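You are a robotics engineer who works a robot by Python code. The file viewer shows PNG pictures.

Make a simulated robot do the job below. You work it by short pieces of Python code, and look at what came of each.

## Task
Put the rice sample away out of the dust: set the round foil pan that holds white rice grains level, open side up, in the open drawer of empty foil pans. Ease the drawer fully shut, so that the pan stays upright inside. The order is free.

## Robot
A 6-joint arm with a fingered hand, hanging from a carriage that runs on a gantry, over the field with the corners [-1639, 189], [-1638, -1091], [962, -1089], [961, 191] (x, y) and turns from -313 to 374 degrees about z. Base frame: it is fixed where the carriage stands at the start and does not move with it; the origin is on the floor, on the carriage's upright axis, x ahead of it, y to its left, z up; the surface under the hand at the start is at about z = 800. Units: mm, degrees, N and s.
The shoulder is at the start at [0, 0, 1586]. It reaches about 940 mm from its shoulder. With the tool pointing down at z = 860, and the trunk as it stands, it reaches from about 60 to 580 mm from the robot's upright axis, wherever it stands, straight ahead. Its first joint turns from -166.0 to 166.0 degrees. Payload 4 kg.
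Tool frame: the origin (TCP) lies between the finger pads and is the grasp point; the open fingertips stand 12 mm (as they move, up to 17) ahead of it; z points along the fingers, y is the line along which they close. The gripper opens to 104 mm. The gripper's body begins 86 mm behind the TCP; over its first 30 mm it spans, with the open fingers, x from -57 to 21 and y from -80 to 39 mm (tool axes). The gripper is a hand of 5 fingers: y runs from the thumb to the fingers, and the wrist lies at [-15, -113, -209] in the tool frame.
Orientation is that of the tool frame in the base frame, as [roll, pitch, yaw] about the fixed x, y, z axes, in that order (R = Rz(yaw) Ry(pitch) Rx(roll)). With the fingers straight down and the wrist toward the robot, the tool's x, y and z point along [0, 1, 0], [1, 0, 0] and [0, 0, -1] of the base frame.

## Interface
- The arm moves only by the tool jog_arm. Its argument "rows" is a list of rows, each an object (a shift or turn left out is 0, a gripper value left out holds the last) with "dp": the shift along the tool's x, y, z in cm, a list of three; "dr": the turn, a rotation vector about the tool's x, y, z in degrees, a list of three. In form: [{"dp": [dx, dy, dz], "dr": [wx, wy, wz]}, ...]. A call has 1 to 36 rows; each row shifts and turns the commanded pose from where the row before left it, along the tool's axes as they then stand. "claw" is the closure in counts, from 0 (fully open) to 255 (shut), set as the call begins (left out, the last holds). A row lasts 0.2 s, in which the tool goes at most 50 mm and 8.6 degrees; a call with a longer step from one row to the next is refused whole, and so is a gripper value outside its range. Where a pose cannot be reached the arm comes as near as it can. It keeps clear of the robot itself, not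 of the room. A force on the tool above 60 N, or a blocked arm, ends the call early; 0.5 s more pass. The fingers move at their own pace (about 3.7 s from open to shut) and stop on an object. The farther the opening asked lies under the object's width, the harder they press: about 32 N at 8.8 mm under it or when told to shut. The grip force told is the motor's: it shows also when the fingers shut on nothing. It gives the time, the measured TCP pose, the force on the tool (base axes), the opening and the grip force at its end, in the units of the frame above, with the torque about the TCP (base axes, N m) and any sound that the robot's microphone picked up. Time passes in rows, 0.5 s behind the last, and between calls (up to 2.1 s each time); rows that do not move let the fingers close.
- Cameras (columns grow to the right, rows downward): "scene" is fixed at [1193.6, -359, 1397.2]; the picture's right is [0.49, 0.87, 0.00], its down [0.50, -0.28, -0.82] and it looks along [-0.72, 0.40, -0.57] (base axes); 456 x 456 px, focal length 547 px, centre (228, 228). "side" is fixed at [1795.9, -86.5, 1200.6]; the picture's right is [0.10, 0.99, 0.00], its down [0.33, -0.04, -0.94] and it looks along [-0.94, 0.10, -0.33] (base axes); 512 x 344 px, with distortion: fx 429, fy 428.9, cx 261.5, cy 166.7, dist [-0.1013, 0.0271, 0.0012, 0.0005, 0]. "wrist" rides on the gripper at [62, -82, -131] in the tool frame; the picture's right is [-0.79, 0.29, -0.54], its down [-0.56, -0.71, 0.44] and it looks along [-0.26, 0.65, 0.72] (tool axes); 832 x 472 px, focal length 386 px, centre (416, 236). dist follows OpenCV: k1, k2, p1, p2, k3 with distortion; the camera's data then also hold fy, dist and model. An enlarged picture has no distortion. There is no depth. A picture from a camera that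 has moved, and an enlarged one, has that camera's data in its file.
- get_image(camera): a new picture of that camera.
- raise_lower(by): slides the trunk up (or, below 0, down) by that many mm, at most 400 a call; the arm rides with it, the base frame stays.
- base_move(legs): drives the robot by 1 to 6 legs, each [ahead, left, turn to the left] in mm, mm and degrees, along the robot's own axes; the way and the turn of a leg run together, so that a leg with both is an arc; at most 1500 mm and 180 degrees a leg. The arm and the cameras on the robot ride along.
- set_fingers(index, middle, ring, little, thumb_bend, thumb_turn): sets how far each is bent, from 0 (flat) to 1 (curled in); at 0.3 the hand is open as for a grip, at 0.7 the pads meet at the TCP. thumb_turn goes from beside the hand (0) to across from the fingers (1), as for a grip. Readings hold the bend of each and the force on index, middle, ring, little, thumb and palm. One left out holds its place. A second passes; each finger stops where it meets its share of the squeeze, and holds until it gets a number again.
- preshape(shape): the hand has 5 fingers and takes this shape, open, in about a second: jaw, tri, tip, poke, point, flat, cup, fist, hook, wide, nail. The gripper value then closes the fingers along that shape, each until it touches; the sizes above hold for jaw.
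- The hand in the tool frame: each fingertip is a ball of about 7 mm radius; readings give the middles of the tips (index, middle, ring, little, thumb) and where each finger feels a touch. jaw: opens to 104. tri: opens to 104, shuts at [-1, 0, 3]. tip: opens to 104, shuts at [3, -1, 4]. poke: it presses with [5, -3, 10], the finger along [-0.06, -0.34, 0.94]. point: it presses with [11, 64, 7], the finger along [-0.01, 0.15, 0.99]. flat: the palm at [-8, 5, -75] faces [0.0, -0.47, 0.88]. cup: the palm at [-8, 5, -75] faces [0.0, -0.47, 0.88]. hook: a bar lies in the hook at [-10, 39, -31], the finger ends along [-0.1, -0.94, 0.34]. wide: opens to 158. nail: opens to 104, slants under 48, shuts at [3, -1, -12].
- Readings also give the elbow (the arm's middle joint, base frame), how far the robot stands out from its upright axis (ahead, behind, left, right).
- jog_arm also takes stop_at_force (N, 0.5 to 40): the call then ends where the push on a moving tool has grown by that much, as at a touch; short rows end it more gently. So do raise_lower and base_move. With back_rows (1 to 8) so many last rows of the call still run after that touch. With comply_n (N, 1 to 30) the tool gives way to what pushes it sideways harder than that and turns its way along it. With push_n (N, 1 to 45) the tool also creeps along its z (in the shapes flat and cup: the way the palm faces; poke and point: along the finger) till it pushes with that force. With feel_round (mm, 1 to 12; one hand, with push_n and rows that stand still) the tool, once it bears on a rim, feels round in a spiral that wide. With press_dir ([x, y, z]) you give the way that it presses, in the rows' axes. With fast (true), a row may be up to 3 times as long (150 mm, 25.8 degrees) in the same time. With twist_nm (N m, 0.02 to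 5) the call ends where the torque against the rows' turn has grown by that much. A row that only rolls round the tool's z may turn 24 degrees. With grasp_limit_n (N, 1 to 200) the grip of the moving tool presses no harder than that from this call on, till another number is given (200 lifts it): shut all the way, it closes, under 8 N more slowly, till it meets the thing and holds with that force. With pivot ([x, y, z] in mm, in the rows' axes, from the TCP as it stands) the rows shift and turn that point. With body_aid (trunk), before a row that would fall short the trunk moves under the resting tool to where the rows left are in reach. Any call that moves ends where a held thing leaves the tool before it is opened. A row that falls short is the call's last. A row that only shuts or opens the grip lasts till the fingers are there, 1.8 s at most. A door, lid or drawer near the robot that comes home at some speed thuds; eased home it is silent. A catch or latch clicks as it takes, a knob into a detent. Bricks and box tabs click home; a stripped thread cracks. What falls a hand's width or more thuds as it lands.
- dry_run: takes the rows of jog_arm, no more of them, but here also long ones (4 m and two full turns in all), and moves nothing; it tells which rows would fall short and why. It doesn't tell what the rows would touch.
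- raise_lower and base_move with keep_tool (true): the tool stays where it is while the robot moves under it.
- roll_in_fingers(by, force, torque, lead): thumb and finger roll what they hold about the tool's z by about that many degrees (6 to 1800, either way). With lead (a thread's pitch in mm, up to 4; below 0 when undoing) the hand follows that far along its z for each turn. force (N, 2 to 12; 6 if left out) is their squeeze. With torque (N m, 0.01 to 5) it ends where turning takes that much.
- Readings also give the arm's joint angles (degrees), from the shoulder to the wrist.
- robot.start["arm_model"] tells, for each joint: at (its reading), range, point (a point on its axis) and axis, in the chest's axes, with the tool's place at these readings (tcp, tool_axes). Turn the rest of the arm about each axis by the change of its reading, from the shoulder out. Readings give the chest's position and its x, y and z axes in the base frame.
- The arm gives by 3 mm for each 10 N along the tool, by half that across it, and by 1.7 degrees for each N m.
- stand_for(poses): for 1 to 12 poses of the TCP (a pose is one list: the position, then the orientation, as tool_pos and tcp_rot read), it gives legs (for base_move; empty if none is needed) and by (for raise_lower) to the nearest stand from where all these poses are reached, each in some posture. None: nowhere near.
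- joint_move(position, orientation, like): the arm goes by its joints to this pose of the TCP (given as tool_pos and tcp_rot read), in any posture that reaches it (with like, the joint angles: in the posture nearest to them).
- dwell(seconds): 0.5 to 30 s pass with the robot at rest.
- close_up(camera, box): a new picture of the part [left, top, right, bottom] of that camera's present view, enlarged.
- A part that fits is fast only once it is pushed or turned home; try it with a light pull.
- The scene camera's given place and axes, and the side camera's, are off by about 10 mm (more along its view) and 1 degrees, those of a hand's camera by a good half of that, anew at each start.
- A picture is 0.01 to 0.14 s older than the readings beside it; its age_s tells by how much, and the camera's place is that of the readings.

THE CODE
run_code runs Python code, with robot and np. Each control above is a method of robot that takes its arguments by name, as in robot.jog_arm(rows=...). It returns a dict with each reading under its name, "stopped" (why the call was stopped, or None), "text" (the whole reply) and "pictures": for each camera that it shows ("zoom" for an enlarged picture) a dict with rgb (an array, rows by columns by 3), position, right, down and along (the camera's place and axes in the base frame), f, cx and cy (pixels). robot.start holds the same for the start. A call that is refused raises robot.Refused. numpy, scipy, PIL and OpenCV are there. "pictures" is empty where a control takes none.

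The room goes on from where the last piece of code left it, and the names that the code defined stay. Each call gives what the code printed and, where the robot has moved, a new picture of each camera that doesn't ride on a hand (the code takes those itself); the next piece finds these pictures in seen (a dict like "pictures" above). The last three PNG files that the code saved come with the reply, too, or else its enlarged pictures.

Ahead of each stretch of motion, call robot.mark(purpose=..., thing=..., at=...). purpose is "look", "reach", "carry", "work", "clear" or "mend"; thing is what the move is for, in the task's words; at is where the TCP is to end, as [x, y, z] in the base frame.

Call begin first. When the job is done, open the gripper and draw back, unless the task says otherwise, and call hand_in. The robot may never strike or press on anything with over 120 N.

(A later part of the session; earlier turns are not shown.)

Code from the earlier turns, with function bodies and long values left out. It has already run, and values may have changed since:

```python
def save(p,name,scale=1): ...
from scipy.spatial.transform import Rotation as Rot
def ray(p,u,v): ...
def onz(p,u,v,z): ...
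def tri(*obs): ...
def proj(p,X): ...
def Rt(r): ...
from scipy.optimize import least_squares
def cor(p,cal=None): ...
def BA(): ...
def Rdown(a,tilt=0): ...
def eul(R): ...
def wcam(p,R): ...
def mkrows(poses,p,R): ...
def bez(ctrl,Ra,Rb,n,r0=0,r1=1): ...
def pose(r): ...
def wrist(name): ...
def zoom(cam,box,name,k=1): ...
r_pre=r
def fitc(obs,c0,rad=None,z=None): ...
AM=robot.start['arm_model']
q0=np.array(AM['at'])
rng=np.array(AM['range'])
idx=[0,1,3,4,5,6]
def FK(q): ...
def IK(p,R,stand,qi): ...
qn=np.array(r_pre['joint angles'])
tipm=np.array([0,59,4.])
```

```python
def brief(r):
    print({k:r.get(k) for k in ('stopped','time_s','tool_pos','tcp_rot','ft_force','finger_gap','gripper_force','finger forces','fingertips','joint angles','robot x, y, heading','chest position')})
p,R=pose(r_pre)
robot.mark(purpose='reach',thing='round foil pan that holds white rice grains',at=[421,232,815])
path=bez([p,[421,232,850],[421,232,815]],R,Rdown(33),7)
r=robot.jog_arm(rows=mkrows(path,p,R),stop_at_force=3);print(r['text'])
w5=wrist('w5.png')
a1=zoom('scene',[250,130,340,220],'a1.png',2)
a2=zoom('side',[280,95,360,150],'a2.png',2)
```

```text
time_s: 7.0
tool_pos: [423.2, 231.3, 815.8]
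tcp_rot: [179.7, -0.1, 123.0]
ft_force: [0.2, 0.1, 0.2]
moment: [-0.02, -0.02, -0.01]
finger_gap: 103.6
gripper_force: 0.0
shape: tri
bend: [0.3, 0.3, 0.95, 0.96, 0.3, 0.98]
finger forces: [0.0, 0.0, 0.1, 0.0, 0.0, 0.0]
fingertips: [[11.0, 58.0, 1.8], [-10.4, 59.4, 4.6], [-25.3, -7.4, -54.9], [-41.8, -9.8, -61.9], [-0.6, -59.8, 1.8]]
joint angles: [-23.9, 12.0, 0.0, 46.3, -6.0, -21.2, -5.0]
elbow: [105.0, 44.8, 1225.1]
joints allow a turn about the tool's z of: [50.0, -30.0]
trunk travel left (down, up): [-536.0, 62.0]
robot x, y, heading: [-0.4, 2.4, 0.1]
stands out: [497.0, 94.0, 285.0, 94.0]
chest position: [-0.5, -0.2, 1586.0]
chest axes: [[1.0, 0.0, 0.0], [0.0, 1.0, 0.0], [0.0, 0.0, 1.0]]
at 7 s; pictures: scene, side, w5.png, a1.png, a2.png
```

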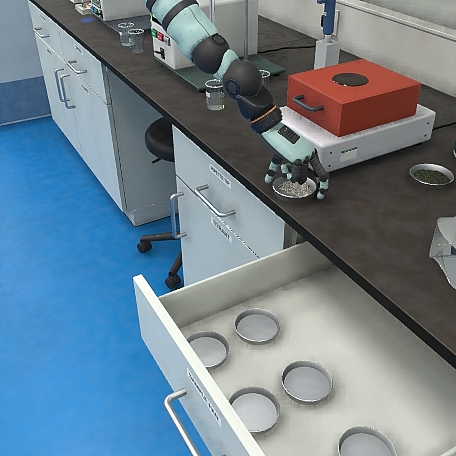

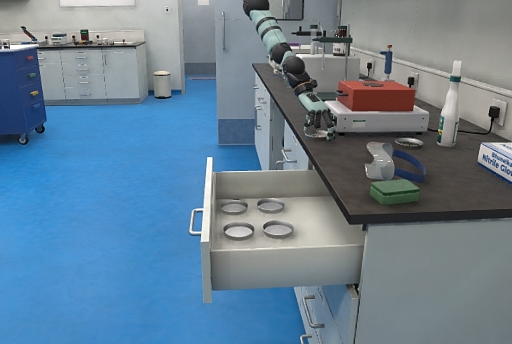

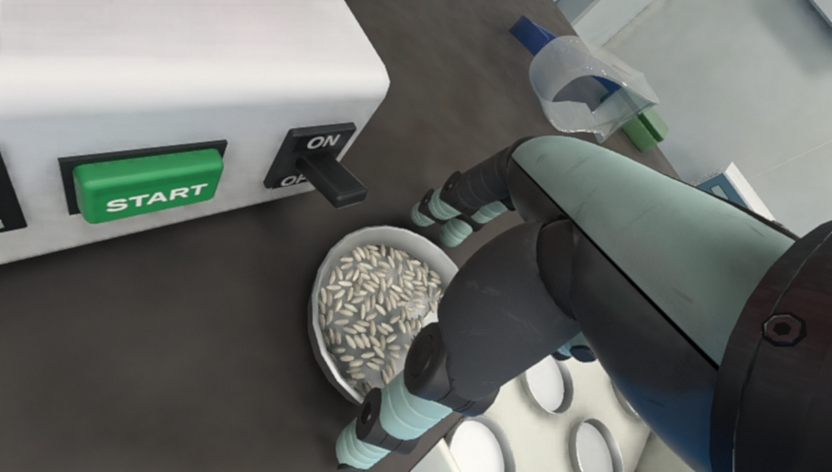

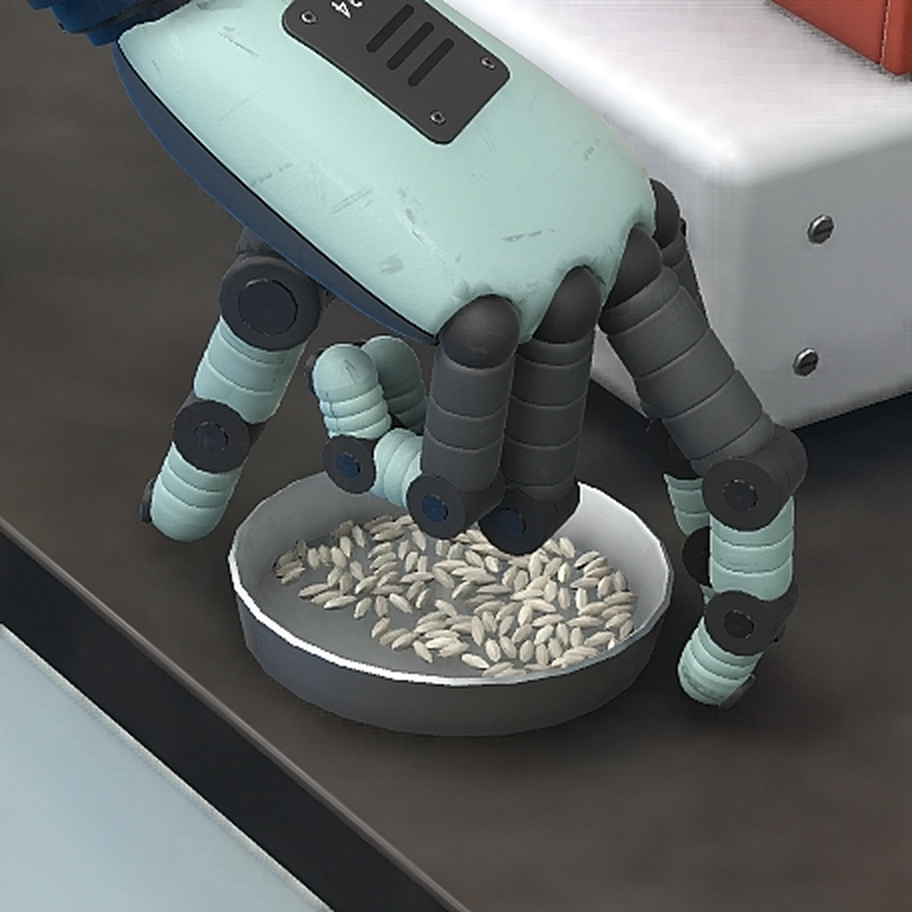

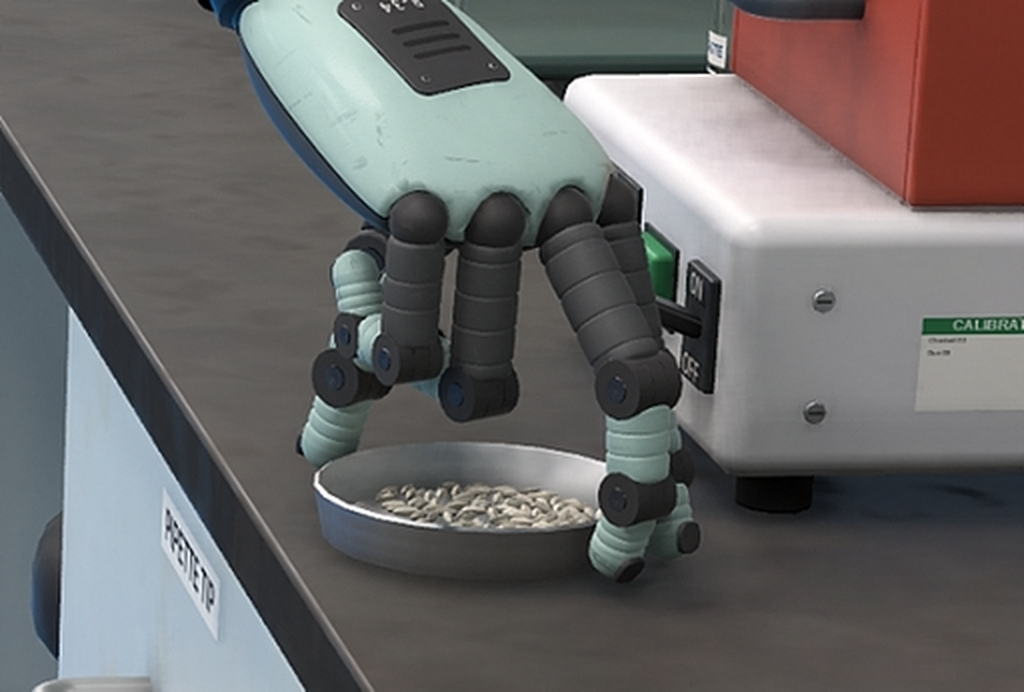

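```python
p,R=pose(r)
path=[(p+np.array([-1.5,0.5,-1.3]),R)]*8
r=robot.jog_arm(rows=mkrows(path,p,R),claw=255,grasp_limit_n=4);print(r['text'])
w5=wrist('w5.png')
a1=zoom('scene',[250,130,340,220],'a1.png',2)
a2=zoom('side',[280,95,360,150],'a2.png',2)
```

```text
time_s: 9.0
tool_pos: [423.0, 234.6, 813.4]
tcp_rot: [179.8, -0.1, 123.0]
ft_force: [-0.2, -0.3, -0.2]
mean force: [-0.02, -0.03, -0.08]
moment: [0.03, 0.02, 0.01]
finger_gap: 78.7
gripper_force: 3.6
shape: tri
bend: [0.4, 0.4, 0.99, 0.99, 0.4, 0.99]
finger forces: [2.4, 1.8, 0.1, 0.0, 4.0, 0.0]
fingertips: [[10.2, 45.5, 4.3], [-10.3, 46.0, 4.2], [-26.1, -6.3, -60.9], [-42.3, -9.2, -65.9], [-0.2, -48.2, 2.4]]
touch: [[9.8, 41.4, 0.9], [-9.9, 40.4, 3.0], -, -, [0.4, -42.1, -1.0]]
joint angles: [-24.1, 12.1, 0.0, 45.7, -5.9, -20.8, -5.0]
elbow: [105.6, 47.4, 1226.5]
joints allow a turn about the tool's z of: [50.0, -30.0]
trunk travel left (down, up): [-536.0, 62.0]
robot x, y, heading: [-0.4, 2.4, 0.1]
stands out: [493.0, 94.0, 282.0, 94.0]
chest position: [-0.5, -0.2, 1586.0]
chest axes: [[1.0, 0.0, 0.0], [0.0, 1.0, 0.0], [0.0, 0.0, 1.0]]
at 9 s; pictures: scene, side, w5.png, a1.png, a2.png
```

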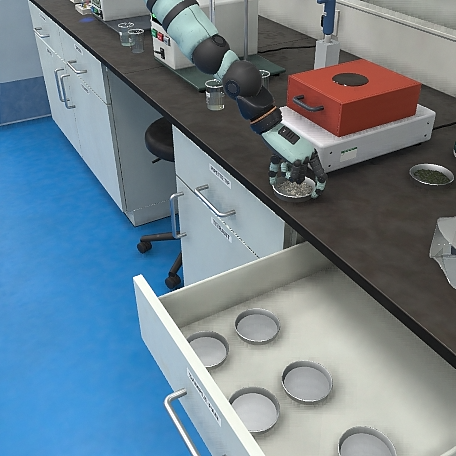

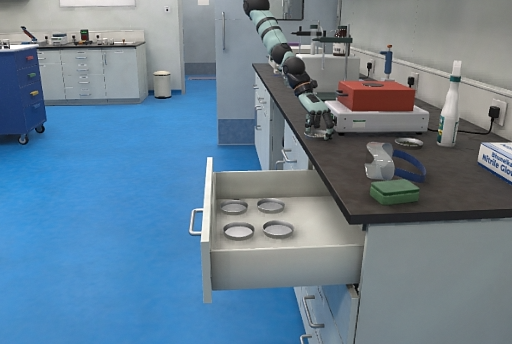

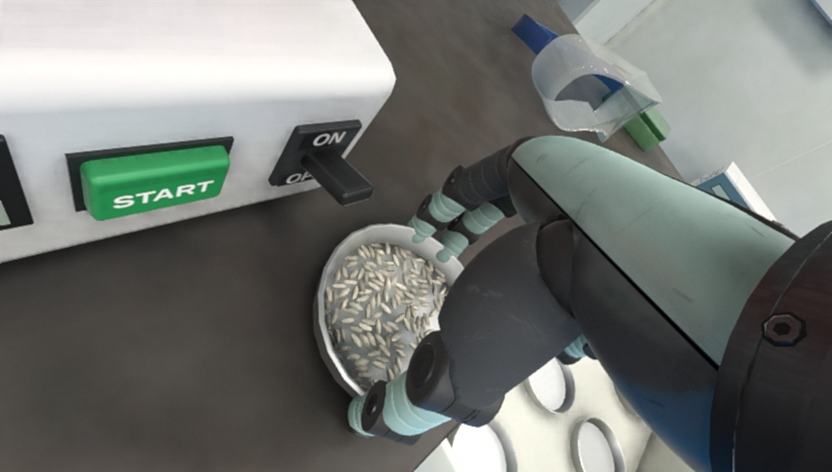

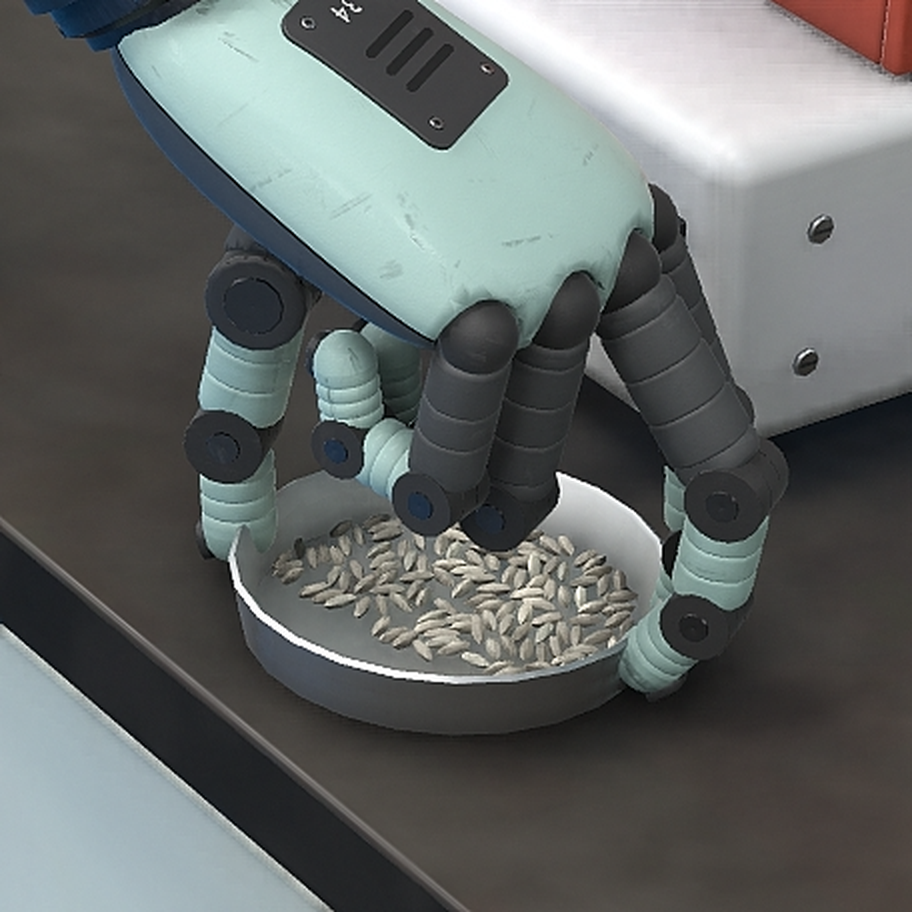

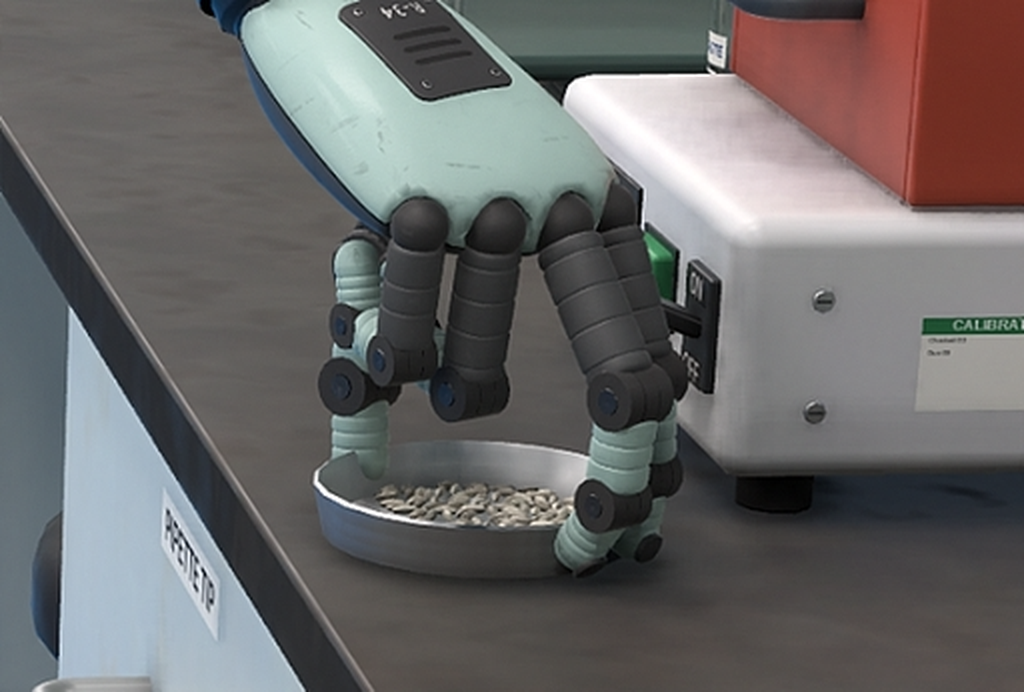

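```python
r_grip=r;w_grip=w5
for a,h,xx in ((70,70,680),(72,75,690),(76,76,690),(80,80,700),(85,85,700),(90,90,700)):
    st=np.array([640-490*np.cos(np.radians(h)),88-490*np.sin(np.radians(h)),1346,h-26]);q=qn;out=[]
    for pp,aa in (([640,88,660],a),([640,145,616],a),([640,50,740],a),([645,-60,785],a),([655,-130,790],a),([670,-205,782],a),([xx,-250,750],a),([xx,-268,700],a),([xx+10,-268,625],a),([xx+10,-200,625],a),([xx+10,-100,625],a),([xx+10,85,625],a)):
        q,e,pts=IK(pp,Rdown(aa),st,q);out.append((int(q[0]),int(q[3]),int(q[4]),int(q[6]),int(e)))
    print(a,h,st.round(0),out)
print(robot.stand_for(poses=[list(map(float,pp))+list(map(float,eul(Rdown(75)))) for pp in ([640,145,616],[645,-60,785],[680,-205,782],[710,-268,700],[710,-268,625],[710,85,625])]))
```

```text
70 70 [ 472. -372. 1346.   44.] [(-23, 73, -2, 0, 0), (-26, 45, 0, 0, 0), (-19, 96, -6, 0, 0), (0, 116, -35, 10, 0), (24, 121, -66, 18, 0), (49, 120, -83, 12, 10), (61, 113, -83, -1, 17), (69, 101, -83, -13, 5), (67, 83, -66, -35, 0), (43, 85, -49, -26, 0), (12, 82, -28, -14, 0), (-15, 58, -7, -4, 0)]
72 75 [ 513. -385. 1346.   49.] [(-24, 73, 1, 0, 0), (-27, 44, 2, 2, 0), (-22, 96, 0, 0, 0), (-6, 118, -21, 5, 0), (18, 123, -51, 12, 0), (51, 123, -83, 12, 4), (65, 116, -83, -3, 15), (75, 104, -83, -16, 5), (72, 85, -66, -37, 0), (43, 88, -46, -26, 0), (10, 84, -24, -12, 0), (-14, 59, -5, -3, 0)]
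76 76 [ 521. -387. 1346.   50.] [(-23, 73, -2, 0, 0), (-25, 44, 0, 0, 0), (-20, 96, -5, 0, 0), (-3, 117, -29, 8, 0), (21, 123, -59, 14, 0), (50, 123, -83, 10, 8), (64, 116, -83, -5, 20), (74, 104, -83, -18, 10), (74, 85, -69, -38, 0), (45, 87, -50, -28, 0), (12, 84, -27, -14, 0), (-13, 58, -8, -5, 0)]
80 80 [ 555. -395. 1346.   54.] [(-23, 73, -2, 0, 0), (-25, 44, 0, 0, 0), (-21, 96, -5, 0, 0), (-6, 118, -24, 6, 0), (16, 124, -52, 11, 0), (52, 125, -83, 8, 7), (66, 117, -83, -7, 21), (76, 105, -83, -21, 13), (78, 86, -71, -41, 0), (46, 88, -50, -29, 0), (12, 84, -28, -14, 0), (-11, 58, -10, -5, 0)]
85 85 [ 597. -400. 1346.   59.] [(-23, 73, -2, 0, 0), (-24, 43, -1, 0, 0), (-21, 96, -4, 0, 0), (-11, 119, -18, 4, 0), (8, 125, -41, 8, 0), (54, 127, -83, 5, 3), (69, 119, -83, -11, 23), (82, 107, -83, -27, 18), (90, 87, -76, -48, 0), (47, 90, -50, -31, 0), (10, 86, -26, -14, 0), (-11, 60, -10, -6, 0)]
90 90 [ 640. -402. 1346.   64.] [(-23, 73, -2, 0, 0), (-23, 43, -1, -1, 0), (-22, 96, -3, 0, 0), (-17, 119, -11, 2, 0), (-2, 126, -27, 4, 0), (57, 128, -83, 1, 0), (72, 121, -83, -15, 24), (87, 109, -83, -33, 24), (113, 87, -83, -61, 0), (46, 92, -48, -32, 0), (7, 88, -23, -13, 0), (-10, 61, -10, -6, 0)]
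{'stopped': None, 'text': 'legs: None\nby: None', 'legs': None, 'by': None, 'pictures': {}}
at 9 s; pictures: scene, side
```

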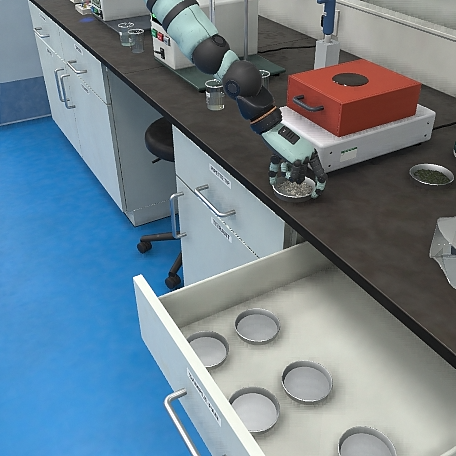

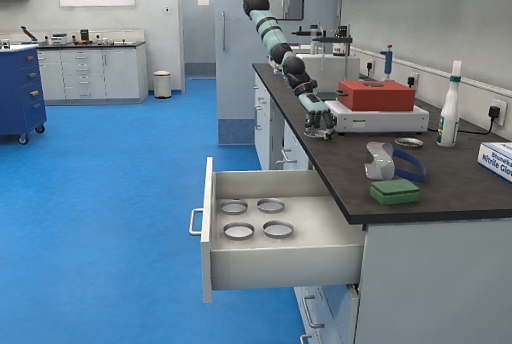

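```python
p,R=pose(r_grip)
robot.mark(purpose='carry',thing='round foil pan that holds white rice grains',at=[638,142,618])
path=bez([p,p+[3,-5,22],[428,220,850],[428,220,890]],R,R,9)
r=robot.jog_arm(rows=mkrows(path,p,R));print(r['text'])
w6=wrist('w6.png')
a1=zoom('scene',[245,100,355,210],'a1.png',2)
a2=zoom('side',[275,80,355,145],'a2.png',2)
```

```text
time_s: 11.3
tool_pos: [425.5, 219.4, 890.8]
tcp_rot: [179.8, -0.1, 123.0]
ft_force: [0.7, 0.1, -1.1]
moment: [0.0, -0.02, -0.01]
finger_gap: 79.9
gripper_force: 4.1
shape: tri
bend: [0.4, 0.4, 1.0, 1.0, 0.39, 0.98]
finger forces: [2.3, 1.7, 0.0, 0.1, 4.0, 0.0]
fingertips: [[10.2, 45.5, 4.3], [-10.3, 46.0, 4.2], [-26.7, -6.3, -61.2], [-42.0, -8.5, -67.2], [-0.2, -48.2, 2.4]]
touch: [[10.3, 40.5, 1.7], [-10.2, 39.4, 2.7], -, -, [-0.2, -42.2, -1.5]]
joint angles: [-20.9, 4.0, 0.0, 71.9, -9.5, -38.9, -3.6]
elbow: [58.5, 24.3, 1214.8]
joints allow a turn about the tool's z of: [90.0, -60.0]
trunk travel left (down, up): [-536.0, 62.0]
robot x, y, heading: [-0.4, 2.4, 0.1]
stands out: [498.0, 94.0, 267.0, 94.0]
chest position: [-0.5, -0.2, 1586.0]
chest axes: [[1.0, 0.0, 0.0], [0.0, 1.0, 0.0], [0.0, 0.0, 1.0]]
at 11 s; pictures: scene, side, w6.png, a1.png, a2.png
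```

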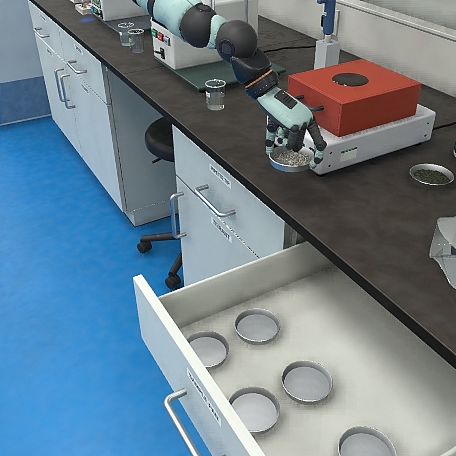

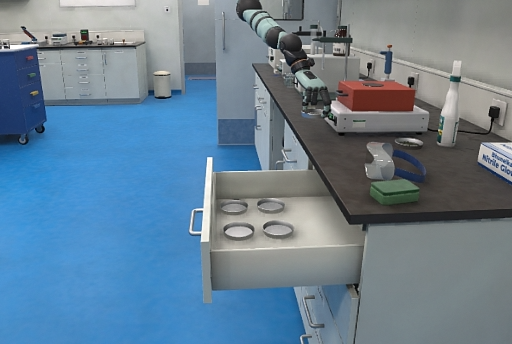

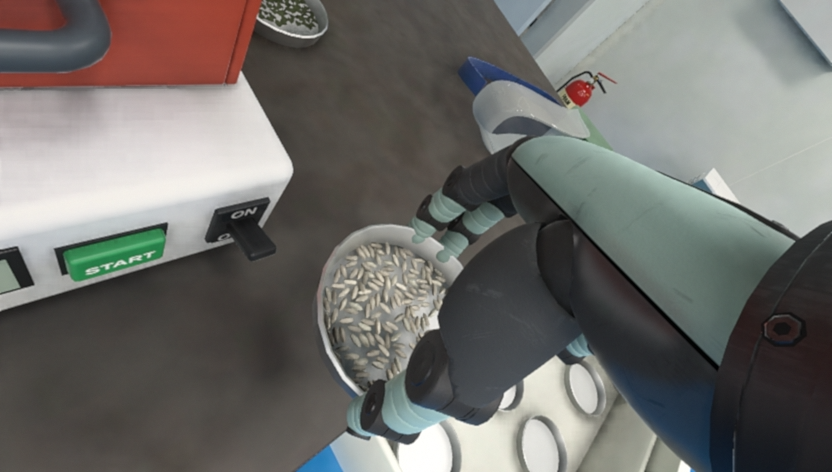

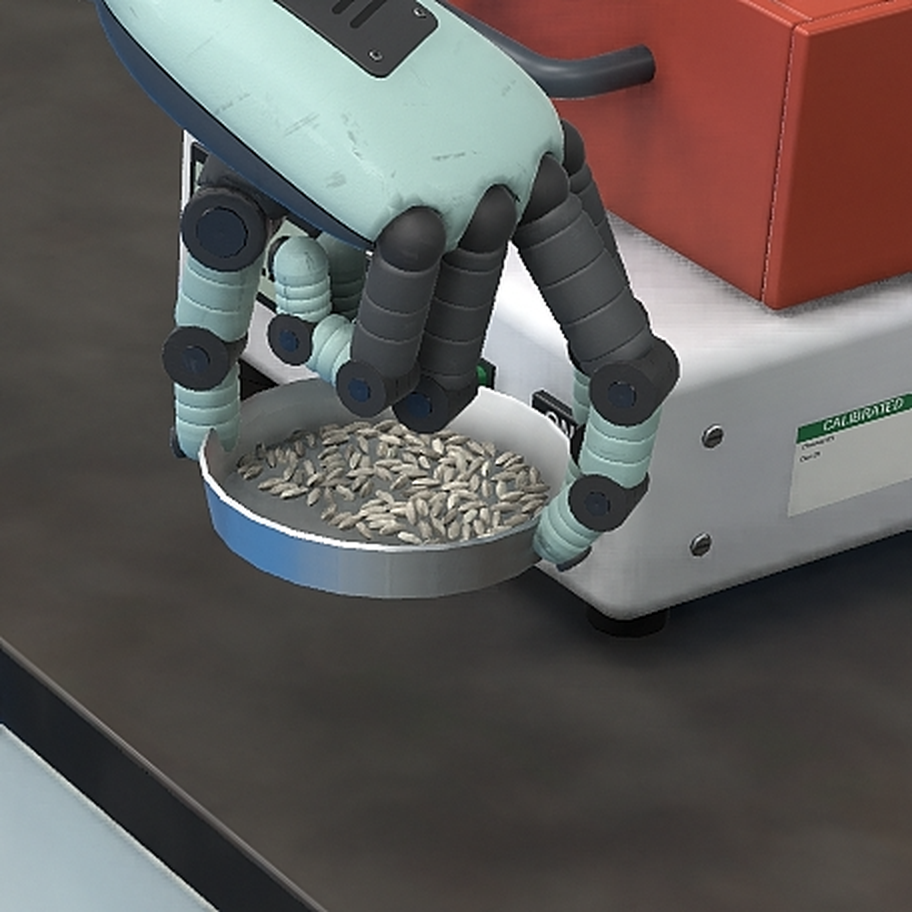

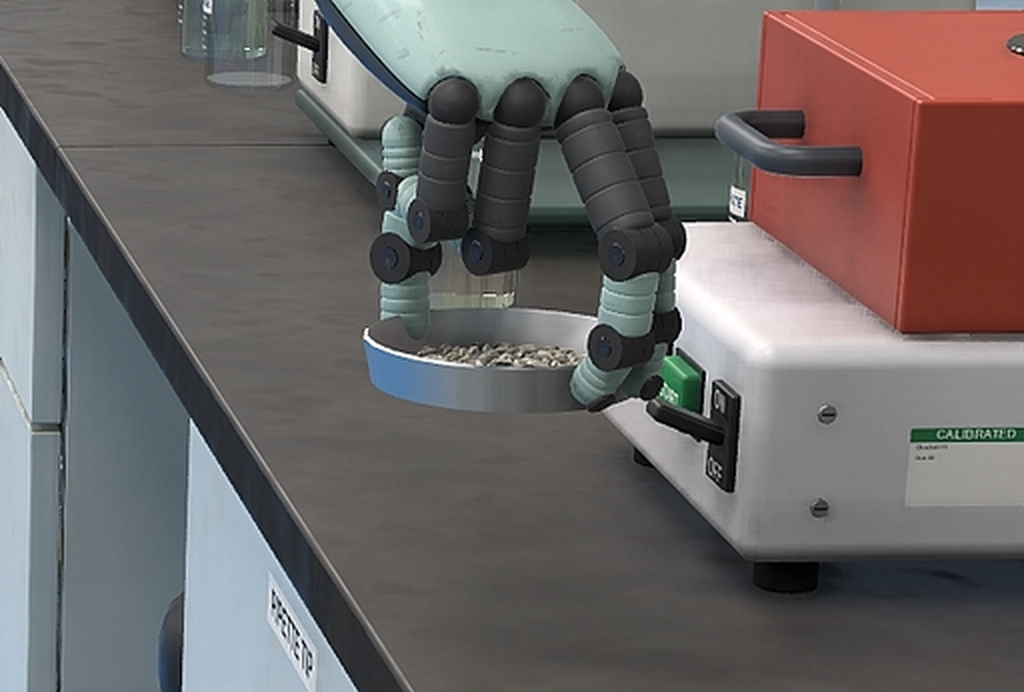

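```python
p,R=pose(r);bx,by,bh=r['robot x, y, heading']
def R2(d): d=np.radians(d);return np.array([[np.cos(d),-np.sin(d)],[np.sin(d),np.cos(d)]])
th=43.
goal=np.array([636,84])-R2(th)@(p[:2]-[bx,by])
D=R2(-bh)@(goal-[bx,by]);t=np.radians(th)
V=np.array([[np.sin(t),-(1-np.cos(t))],[1-np.cos(t),np.sin(t)]])/t
leg=np.linalg.solve(V,D);print(goal,D,leg)
r=robot.base_move(legs=[[float(leg[0]),float(leg[1]),th]]);print(r['text'])
w7=wrist('w7.png')
```

```text
[ 472.51 -365.17] [ 472.27 -368.39] [ 311.65 -528.15]
time_s: 14.8
tool_pos: [635.6, 75.9, 889.6]
tcp_rot: [179.7, -0.2, 165.8]
ft_force: [-0.2, 0.8, -0.4]
moment: [0.01, 0.0, -0.03]
finger_gap: 76.5
gripper_force: 4.5
shape: tri
bend: [0.4, 0.4, 1.0, 1.0, 0.41, 0.99]
finger forces: [1.9, 1.8, 0.0, 0.1, 3.8, 0.0]
fingertips: [[10.2, 45.5, 4.3], [-10.3, 46.0, 4.2], [-27.4, -5.4, -61.8], [-43.6, -8.1, -67.6], [0.1, -46.5, 2.6]]
touch: [[9.4, 40.9, 1.3], [-10.1, 41.1, 2.4], -, -, [-0.6, -42.6, -0.1]]
joint angles: [-20.9, 4.0, 0.0, 71.9, -9.6, -38.9, -3.6]
elbow: [494.3, -317.1, 1215.6]
trunk travel left (down, up): [-536.0, 62.0]
robot x, y, heading: [467.4, -371.6, 42.7]
stands out: [497.0, 94.0, 267.0, 94.0]
chest position: [471.7, -373.3, 1586.1]
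chest axes: [[0.7351, 0.6779, 0.0], [-0.6779, 0.7351, 0.0], [0.0001, 0.0, 1.0]]
at 15 s; pictures: scene, side, w7.png
```

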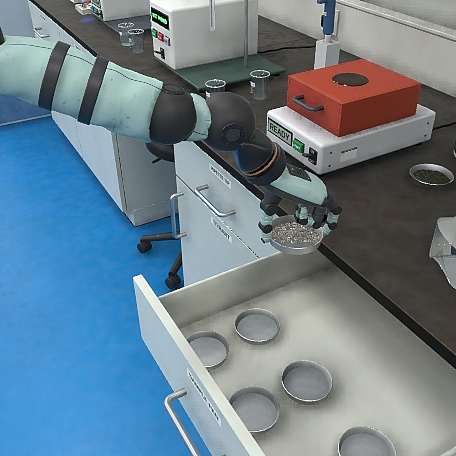

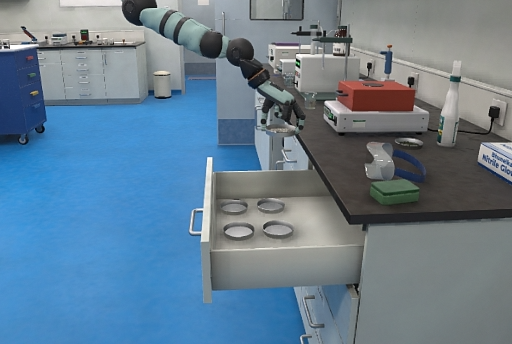

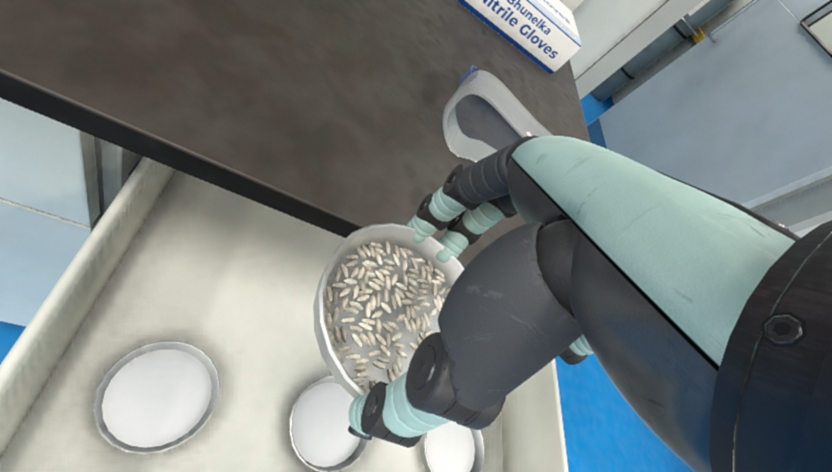

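```python
print('edge',onz(cor(w7),0,70,800),onz(cor(w7),355,225,800))
ptsA=[(94,410),(103,378),(135,350),(170,341),(205,352),(219,383),(208,418),(178,444),(140,453),(108,441)]
print('A',fitc([(w7,ptsA)],[556,62,620],rad=45),fitc([(w7,ptsA)],[556,62,620],z=620))
ptsC=[(289,425),(296,398),(315,380),(296,455),(318,471),(350,463)]
print('C',fitc([(w7,ptsC)],[716,62,620],rad=45,z=620))
a1=zoom('scene',[245,160,355,270],'a1.png',2)
a2=zoom('side',[240,85,320,145],'a2.png',2)
p,R=pose(r)
path=[(p+[1,65,-20],R),(p+[1,65,-48],R)]
print(robot.dry_run(rows=mkrows(path,p,R))['text'])
```

```text
edge [417.63 177.75 800.  ] [633.67 175.22 800.  ]
A (array([557.94,  62.88, 616.23,  45.  ]), np.float64(0.7663116502642922)) (array([557.89,  62.34, 620.  ,  44.59]), np.float64(0.7624052455870753))
C (array([715.89,  65.54, 620.  ,  45.  ]), np.float64(0.8509647491174022))
every row is in reach
fingertips at the last pose, as now bent (base frame): [[639.0, 188.0, 838.0], [659.0, 183.0, 838.0], [663.0, 129.0, 904.0], [677.0, 122.0, 910.0], [626.0, 95.0, 839.0]]
at 15 s; pictures: scene, side, a1.png, a2.png
```

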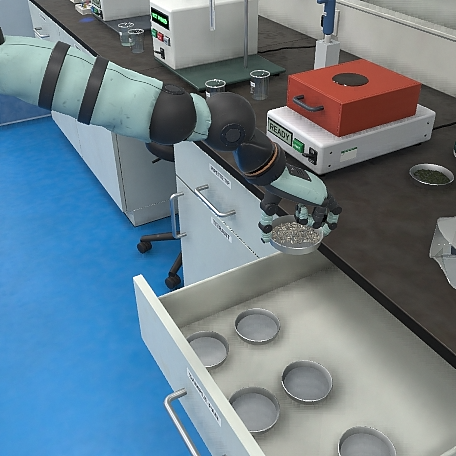

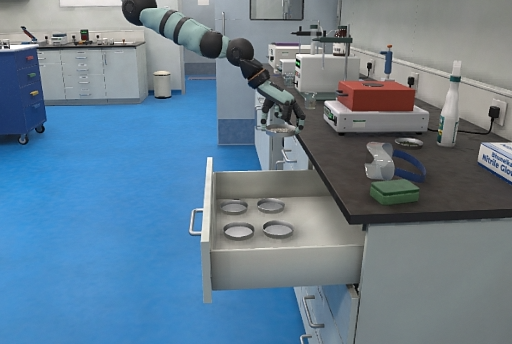

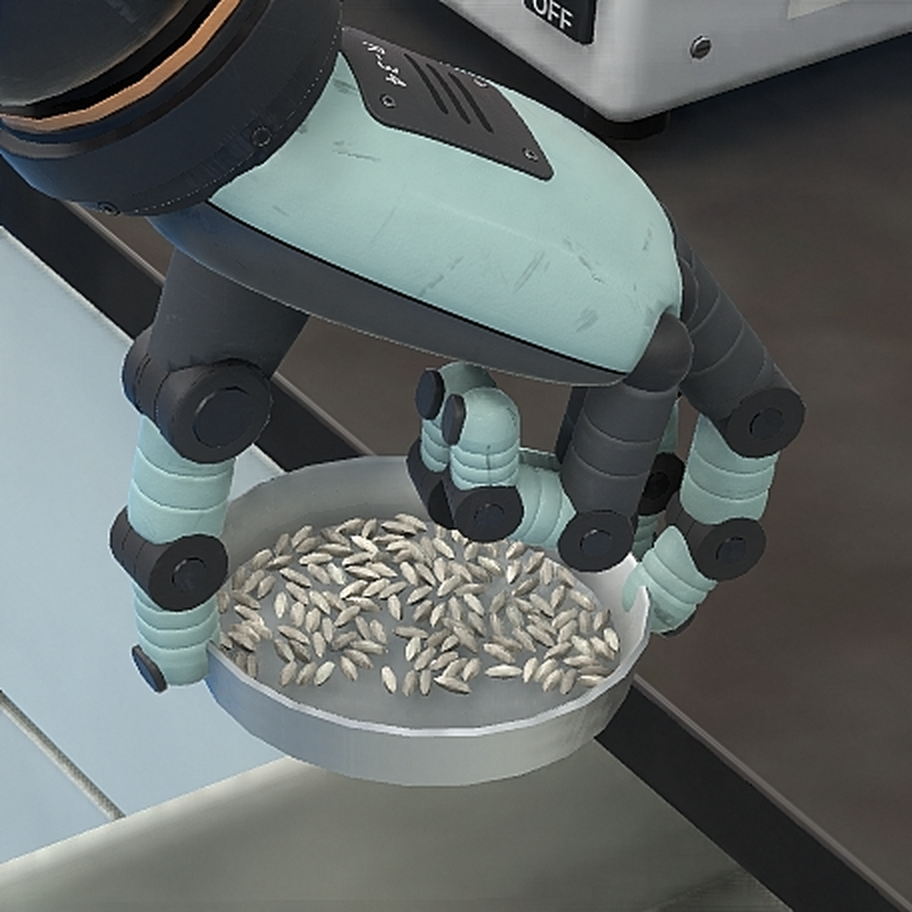

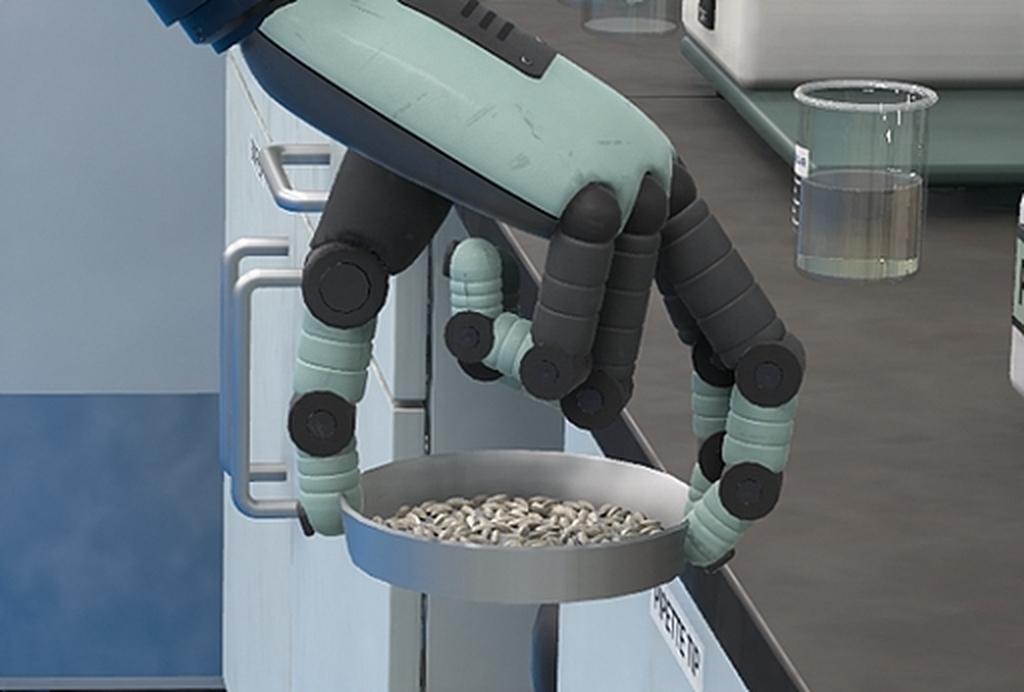

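```python
r=robot.raise_lower(by=-232);print(r['text'])
w8=wrist('w8.png')
a1=zoom('scene',[225,270,375,420],'a1.png',2)
a2=zoom('side',[235,165,345,245],'a2.png',2)
```

```text
time_s: 18.2
tool_pos: [636.3, 75.6, 658.1]
tcp_rot: [179.7, -0.2, 165.8]
ft_force: [0.5, -0.4, -0.1]
moment: [0.01, 0.03, 0.0]
finger_gap: 78.1
gripper_force: 3.8
shape: tri
bend: [0.4, 0.4, 1.0, 1.0, 0.4, 0.98]
finger forces: [2.1, 1.7, 0.0, 0.1, 3.8, 0.0]
fingertips: [[10.2, 45.5, 4.3], [-10.3, 46.0, 4.2], [-27.4, -5.4, -61.8], [-43.6, -8.1, -67.6], [0.0, -47.9, 3.2]]
touch: [[10.0, 41.2, 1.5], [-9.4, 40.7, 2.7], -, -, [1.2, -42.7, -0.8]]
joint angles: [-20.9, 3.9, 0.0, 72.1, -9.6, -39.0, -3.6]
elbow: [498.5, -316.4, 983.1]
trunk travel left (down, up): [-304.0, 294.0]
robot x, y, heading: [467.8, -371.7, 42.7]
stands out: [497.0, 94.0, 267.0, 94.0]
chest position: [471.8, -374.2, 1352.9]
chest axes: [[0.735, 0.678, 0.0], [-0.678, 0.735, 0.0], [0.0, 0.0, 1.0]]
at 18 s; pictures: scene, side, w8.png, a1.png, a2.png
```

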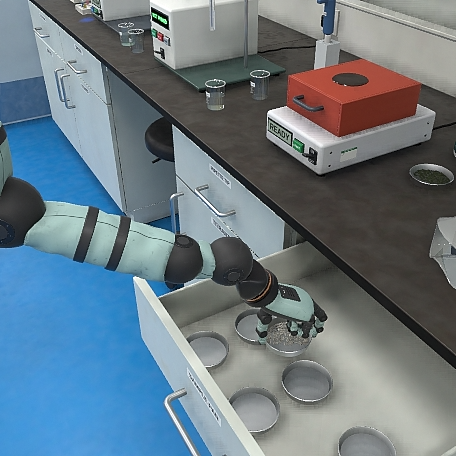

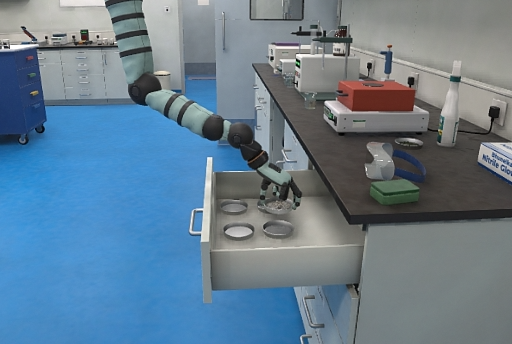

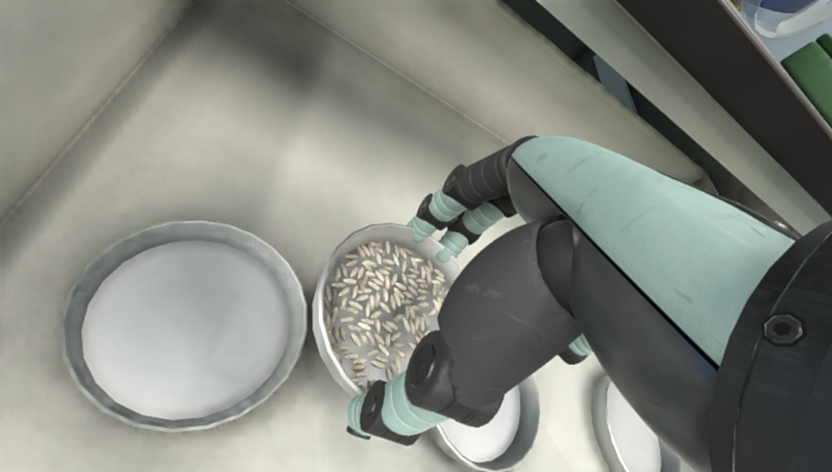

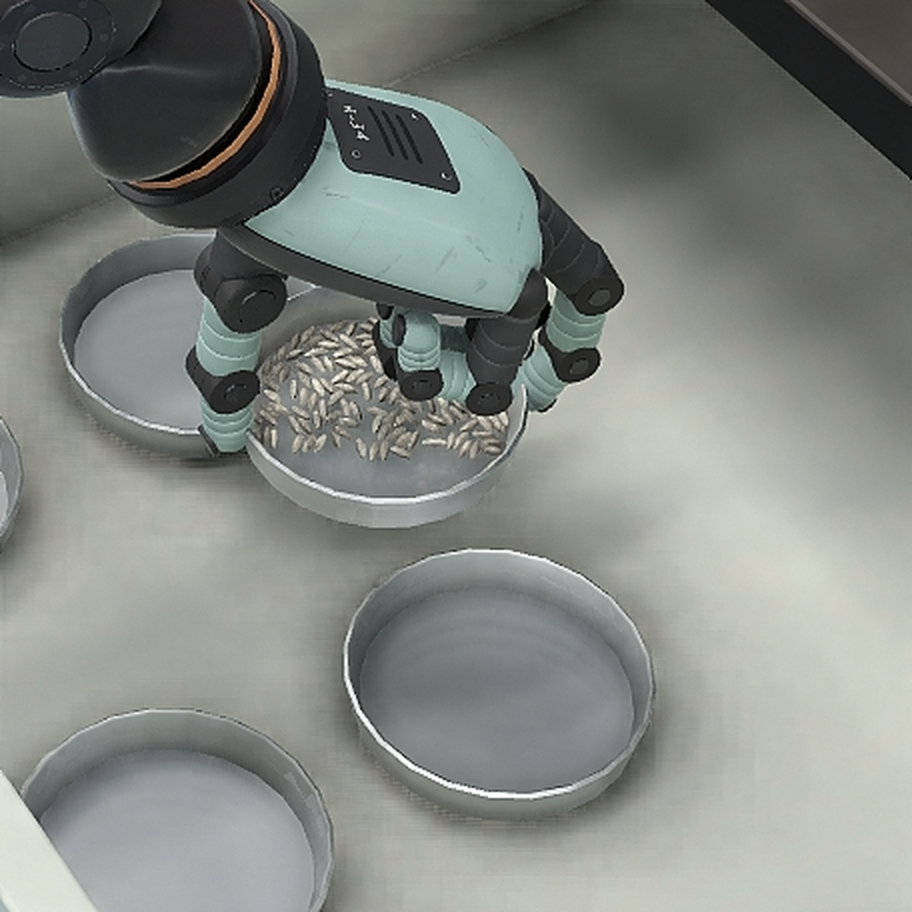

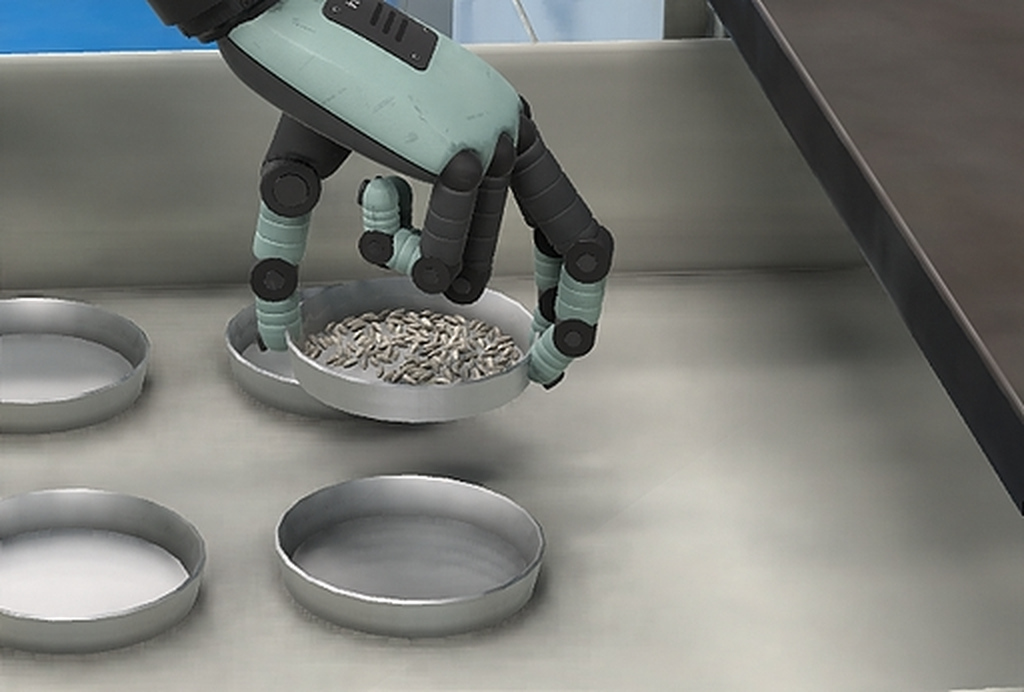

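```python
ptsA=[(62,333),(70,291),(100,253),(150,226),(203,221),(255,235),(293,268),(308,315),(295,365),(262,402),(215,426),(165,431),(110,415),(72,375)]
print('A',fitc([(w8,ptsA)],[556,62,620],rad=45))
ptsC=[(u/2,v/2) for u,v in [(343,662),(358,610),(410,565),(490,548),(570,566),(635,620),(654,685),(630,750),(575,790),(505,800),(420,778),(362,725)]]
ptsC2=[(u/2,v/2) for u,v in [(275,535),(300,500),(360,478),(420,474),(490,490),(544,540),(520,578),(460,600),(400,604),(330,588)]]
print('C',fitc([(a1,ptsC),(a2,ptsC2),(w8,[(539,405),(533,440),(512,466),(470,470),(445,455),(531,372)])],[716,62,620]))
print('back wall',onz(cor(w8),290,2,604),onz(cor(w8),500,138,604),'side wall',onz(cor(w8),0,228,604),onz(cor(w8),190,10,604))
def fit3(obs,c0):
    def res(x):
        n=np.array([x[3],x[4],1.]);n/=np.linalg.norm(n);out=[]
        for p,pts in obs:
            for u,v in pts:
                o,d=ray(cor(p),u,v);X=o+d*((x[:3]-o)@n)/(d@n);out.append(np.linalg.norm(X-x[:3])-45)
        return out
    so=least_squares(res,list(c0)+[0,0]);return so.x[:3],np.degrees(so.x[3:]),np.abs(so.fun).max()
w9=zoom('wrist',[280,200,500,420],'w9.png')
print(fit3([(a1,[(u/2,v/2) for u,v in [(247,435),(290,475),(345,498),(400,502),(460,488),(510,450),(528,405),(330,285),(290,297)]]),(a2,[(u/2,v/2) for u,v in [(287,338),(310,366),(370,386),(430,390),(490,379),(525,360),(530,315),(490,288),(380,279),(320,290)]]),(w8,[(313,310),(320,275),(345,238),(380,224),(320,350),(345,390),(460,262)])],[636,75,660]))
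```

```text
A (array([558.41,  61.84, 621.54,  45.  ]), np.float64(0.49892364993115024))
C (array([715.84,  64.09, 620.8 ,  45.24]), np.float64(2.7099193759123565))
back wall [527.12 332.16 604.  ] [759.81 330.3  604.  ] side wall [478.08  78.96 604.  ] [479.11 258.21 604.  ]
(array([636.57,  74.84, 659.06]), array([ 0.79, -1.2 ]), np.float64(2.8184483008365504))
at 18 s; pictures: w9.png
```

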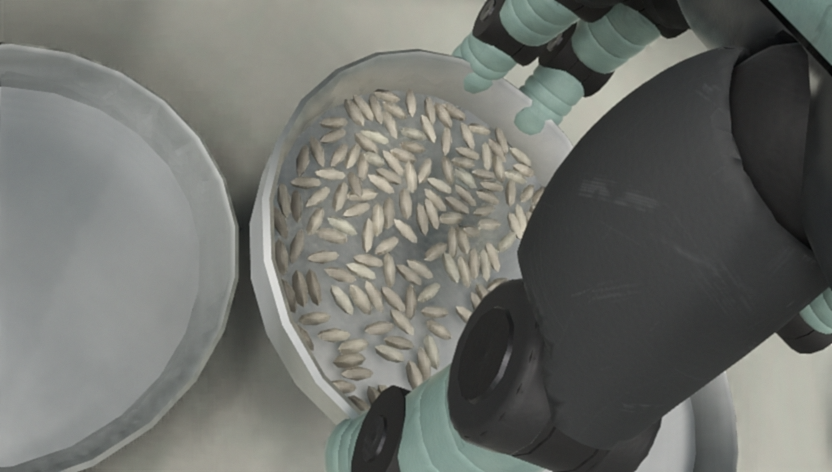

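```python
p,R=pose(r)
robot.mark(purpose='carry',thing='round foil pan that holds white rice grains',at=[640,143,620])
path=bez([p,[639,125,656],[640,143,652],[640,143,627]],R,Rdown(75.8),8)
r=robot.jog_arm(rows=mkrows(path,p,R));brief(r)
if not r['stopped']:
    n=int(round(r['tool_pos'][2]-617))
    r=robot.jog_arm(rows=[{'dp':[0,0,0.1]}]*n,stop_at_force=1.5);print(r['text'])
w8=wrist('w8.png')
a1=zoom('scene',[255,280,385,410],'a1.png',2)
a2=zoom('side',[250,175,350,245],'a2.png',2)
```

```text
{'stopped': None, 'time_s': 20.2, 'tool_pos': [639.6, 142.8, 628.3], 'tcp_rot': [179.7, -0.1, 165.8], 'ft_force': [0.1, -0.7, -1.2], 'finger_gap': 79.2, 'gripper_force': 4.3, 'finger forces': [1.9, 1.8, 0.0, 0.0, 3.8, 0.1], 'fingertips': [[10.2, 45.5, 4.3], [-10.3, 46.0, 4.2], [-27.4, -5.4, -61.8], [-43.6, -8.1, -67.6], [-0.4, -48.2, 3.0]], 'joint angles': [-25.1, 18.5, 0.0, 45.9, -5.5, -27.4, -3.7], 'robot x, y, heading': [467.8, -371.7, 42.7], 'chest position': [471.8, -374.2, 1352.9]}
time_s: 22.5
tool_pos: [640.5, 142.4, 620.4]
tcp_rot: [179.7, -0.1, 165.8]
ft_force: [0.3, -0.2, -0.7]
moment: [-0.03, 0.0, -0.02]
finger_gap: 76.3
gripper_force: 3.8
shape: tri
bend: [0.4, 0.4, 1.0, 1.0, 0.41, 0.99]
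finger forces: [2.2, 1.9, 0.0, 0.0, 4.1, 0.1]
fingertips: [[10.2, 45.5, 4.3], [-10.3, 46.0, 4.2], [-27.4, -5.4, -61.8], [-43.6, -8.1, -67.6], [0.2, -47.9, 3.0]]
touch: [[9.7, 40.8, 1.4], [-9.6, 39.5, 2.6], -, -, [-0.2, -42.0, 0.8]]
joint angles: [-25.1, 19.8, 0.0, 42.3, -5.4, -25.1, -3.9]
elbow: [530.2, -223.0, 1013.6]
joints allow a turn about the tool's z of: [40.0, -20.0]
trunk travel left (down, up): [-304.0, 294.0]
robot x, y, heading: [467.8, -371.7, 42.7]
stands out: [546.0, 94.0, 314.0, 94.0]
chest position: [471.8, -374.2, 1352.9]
chest axes: [[0.735, 0.678, 0.0], [-0.678, 0.735, 0.0], [0.0, 0.0, 1.0]]
stopped in row 9: the force on the tool changed by as much as was asked; the commanded pose now lies on the row's line, as far along as the tool got
at 23 s; pictures: scene, side, w8.png, a1.png, a2.png
```

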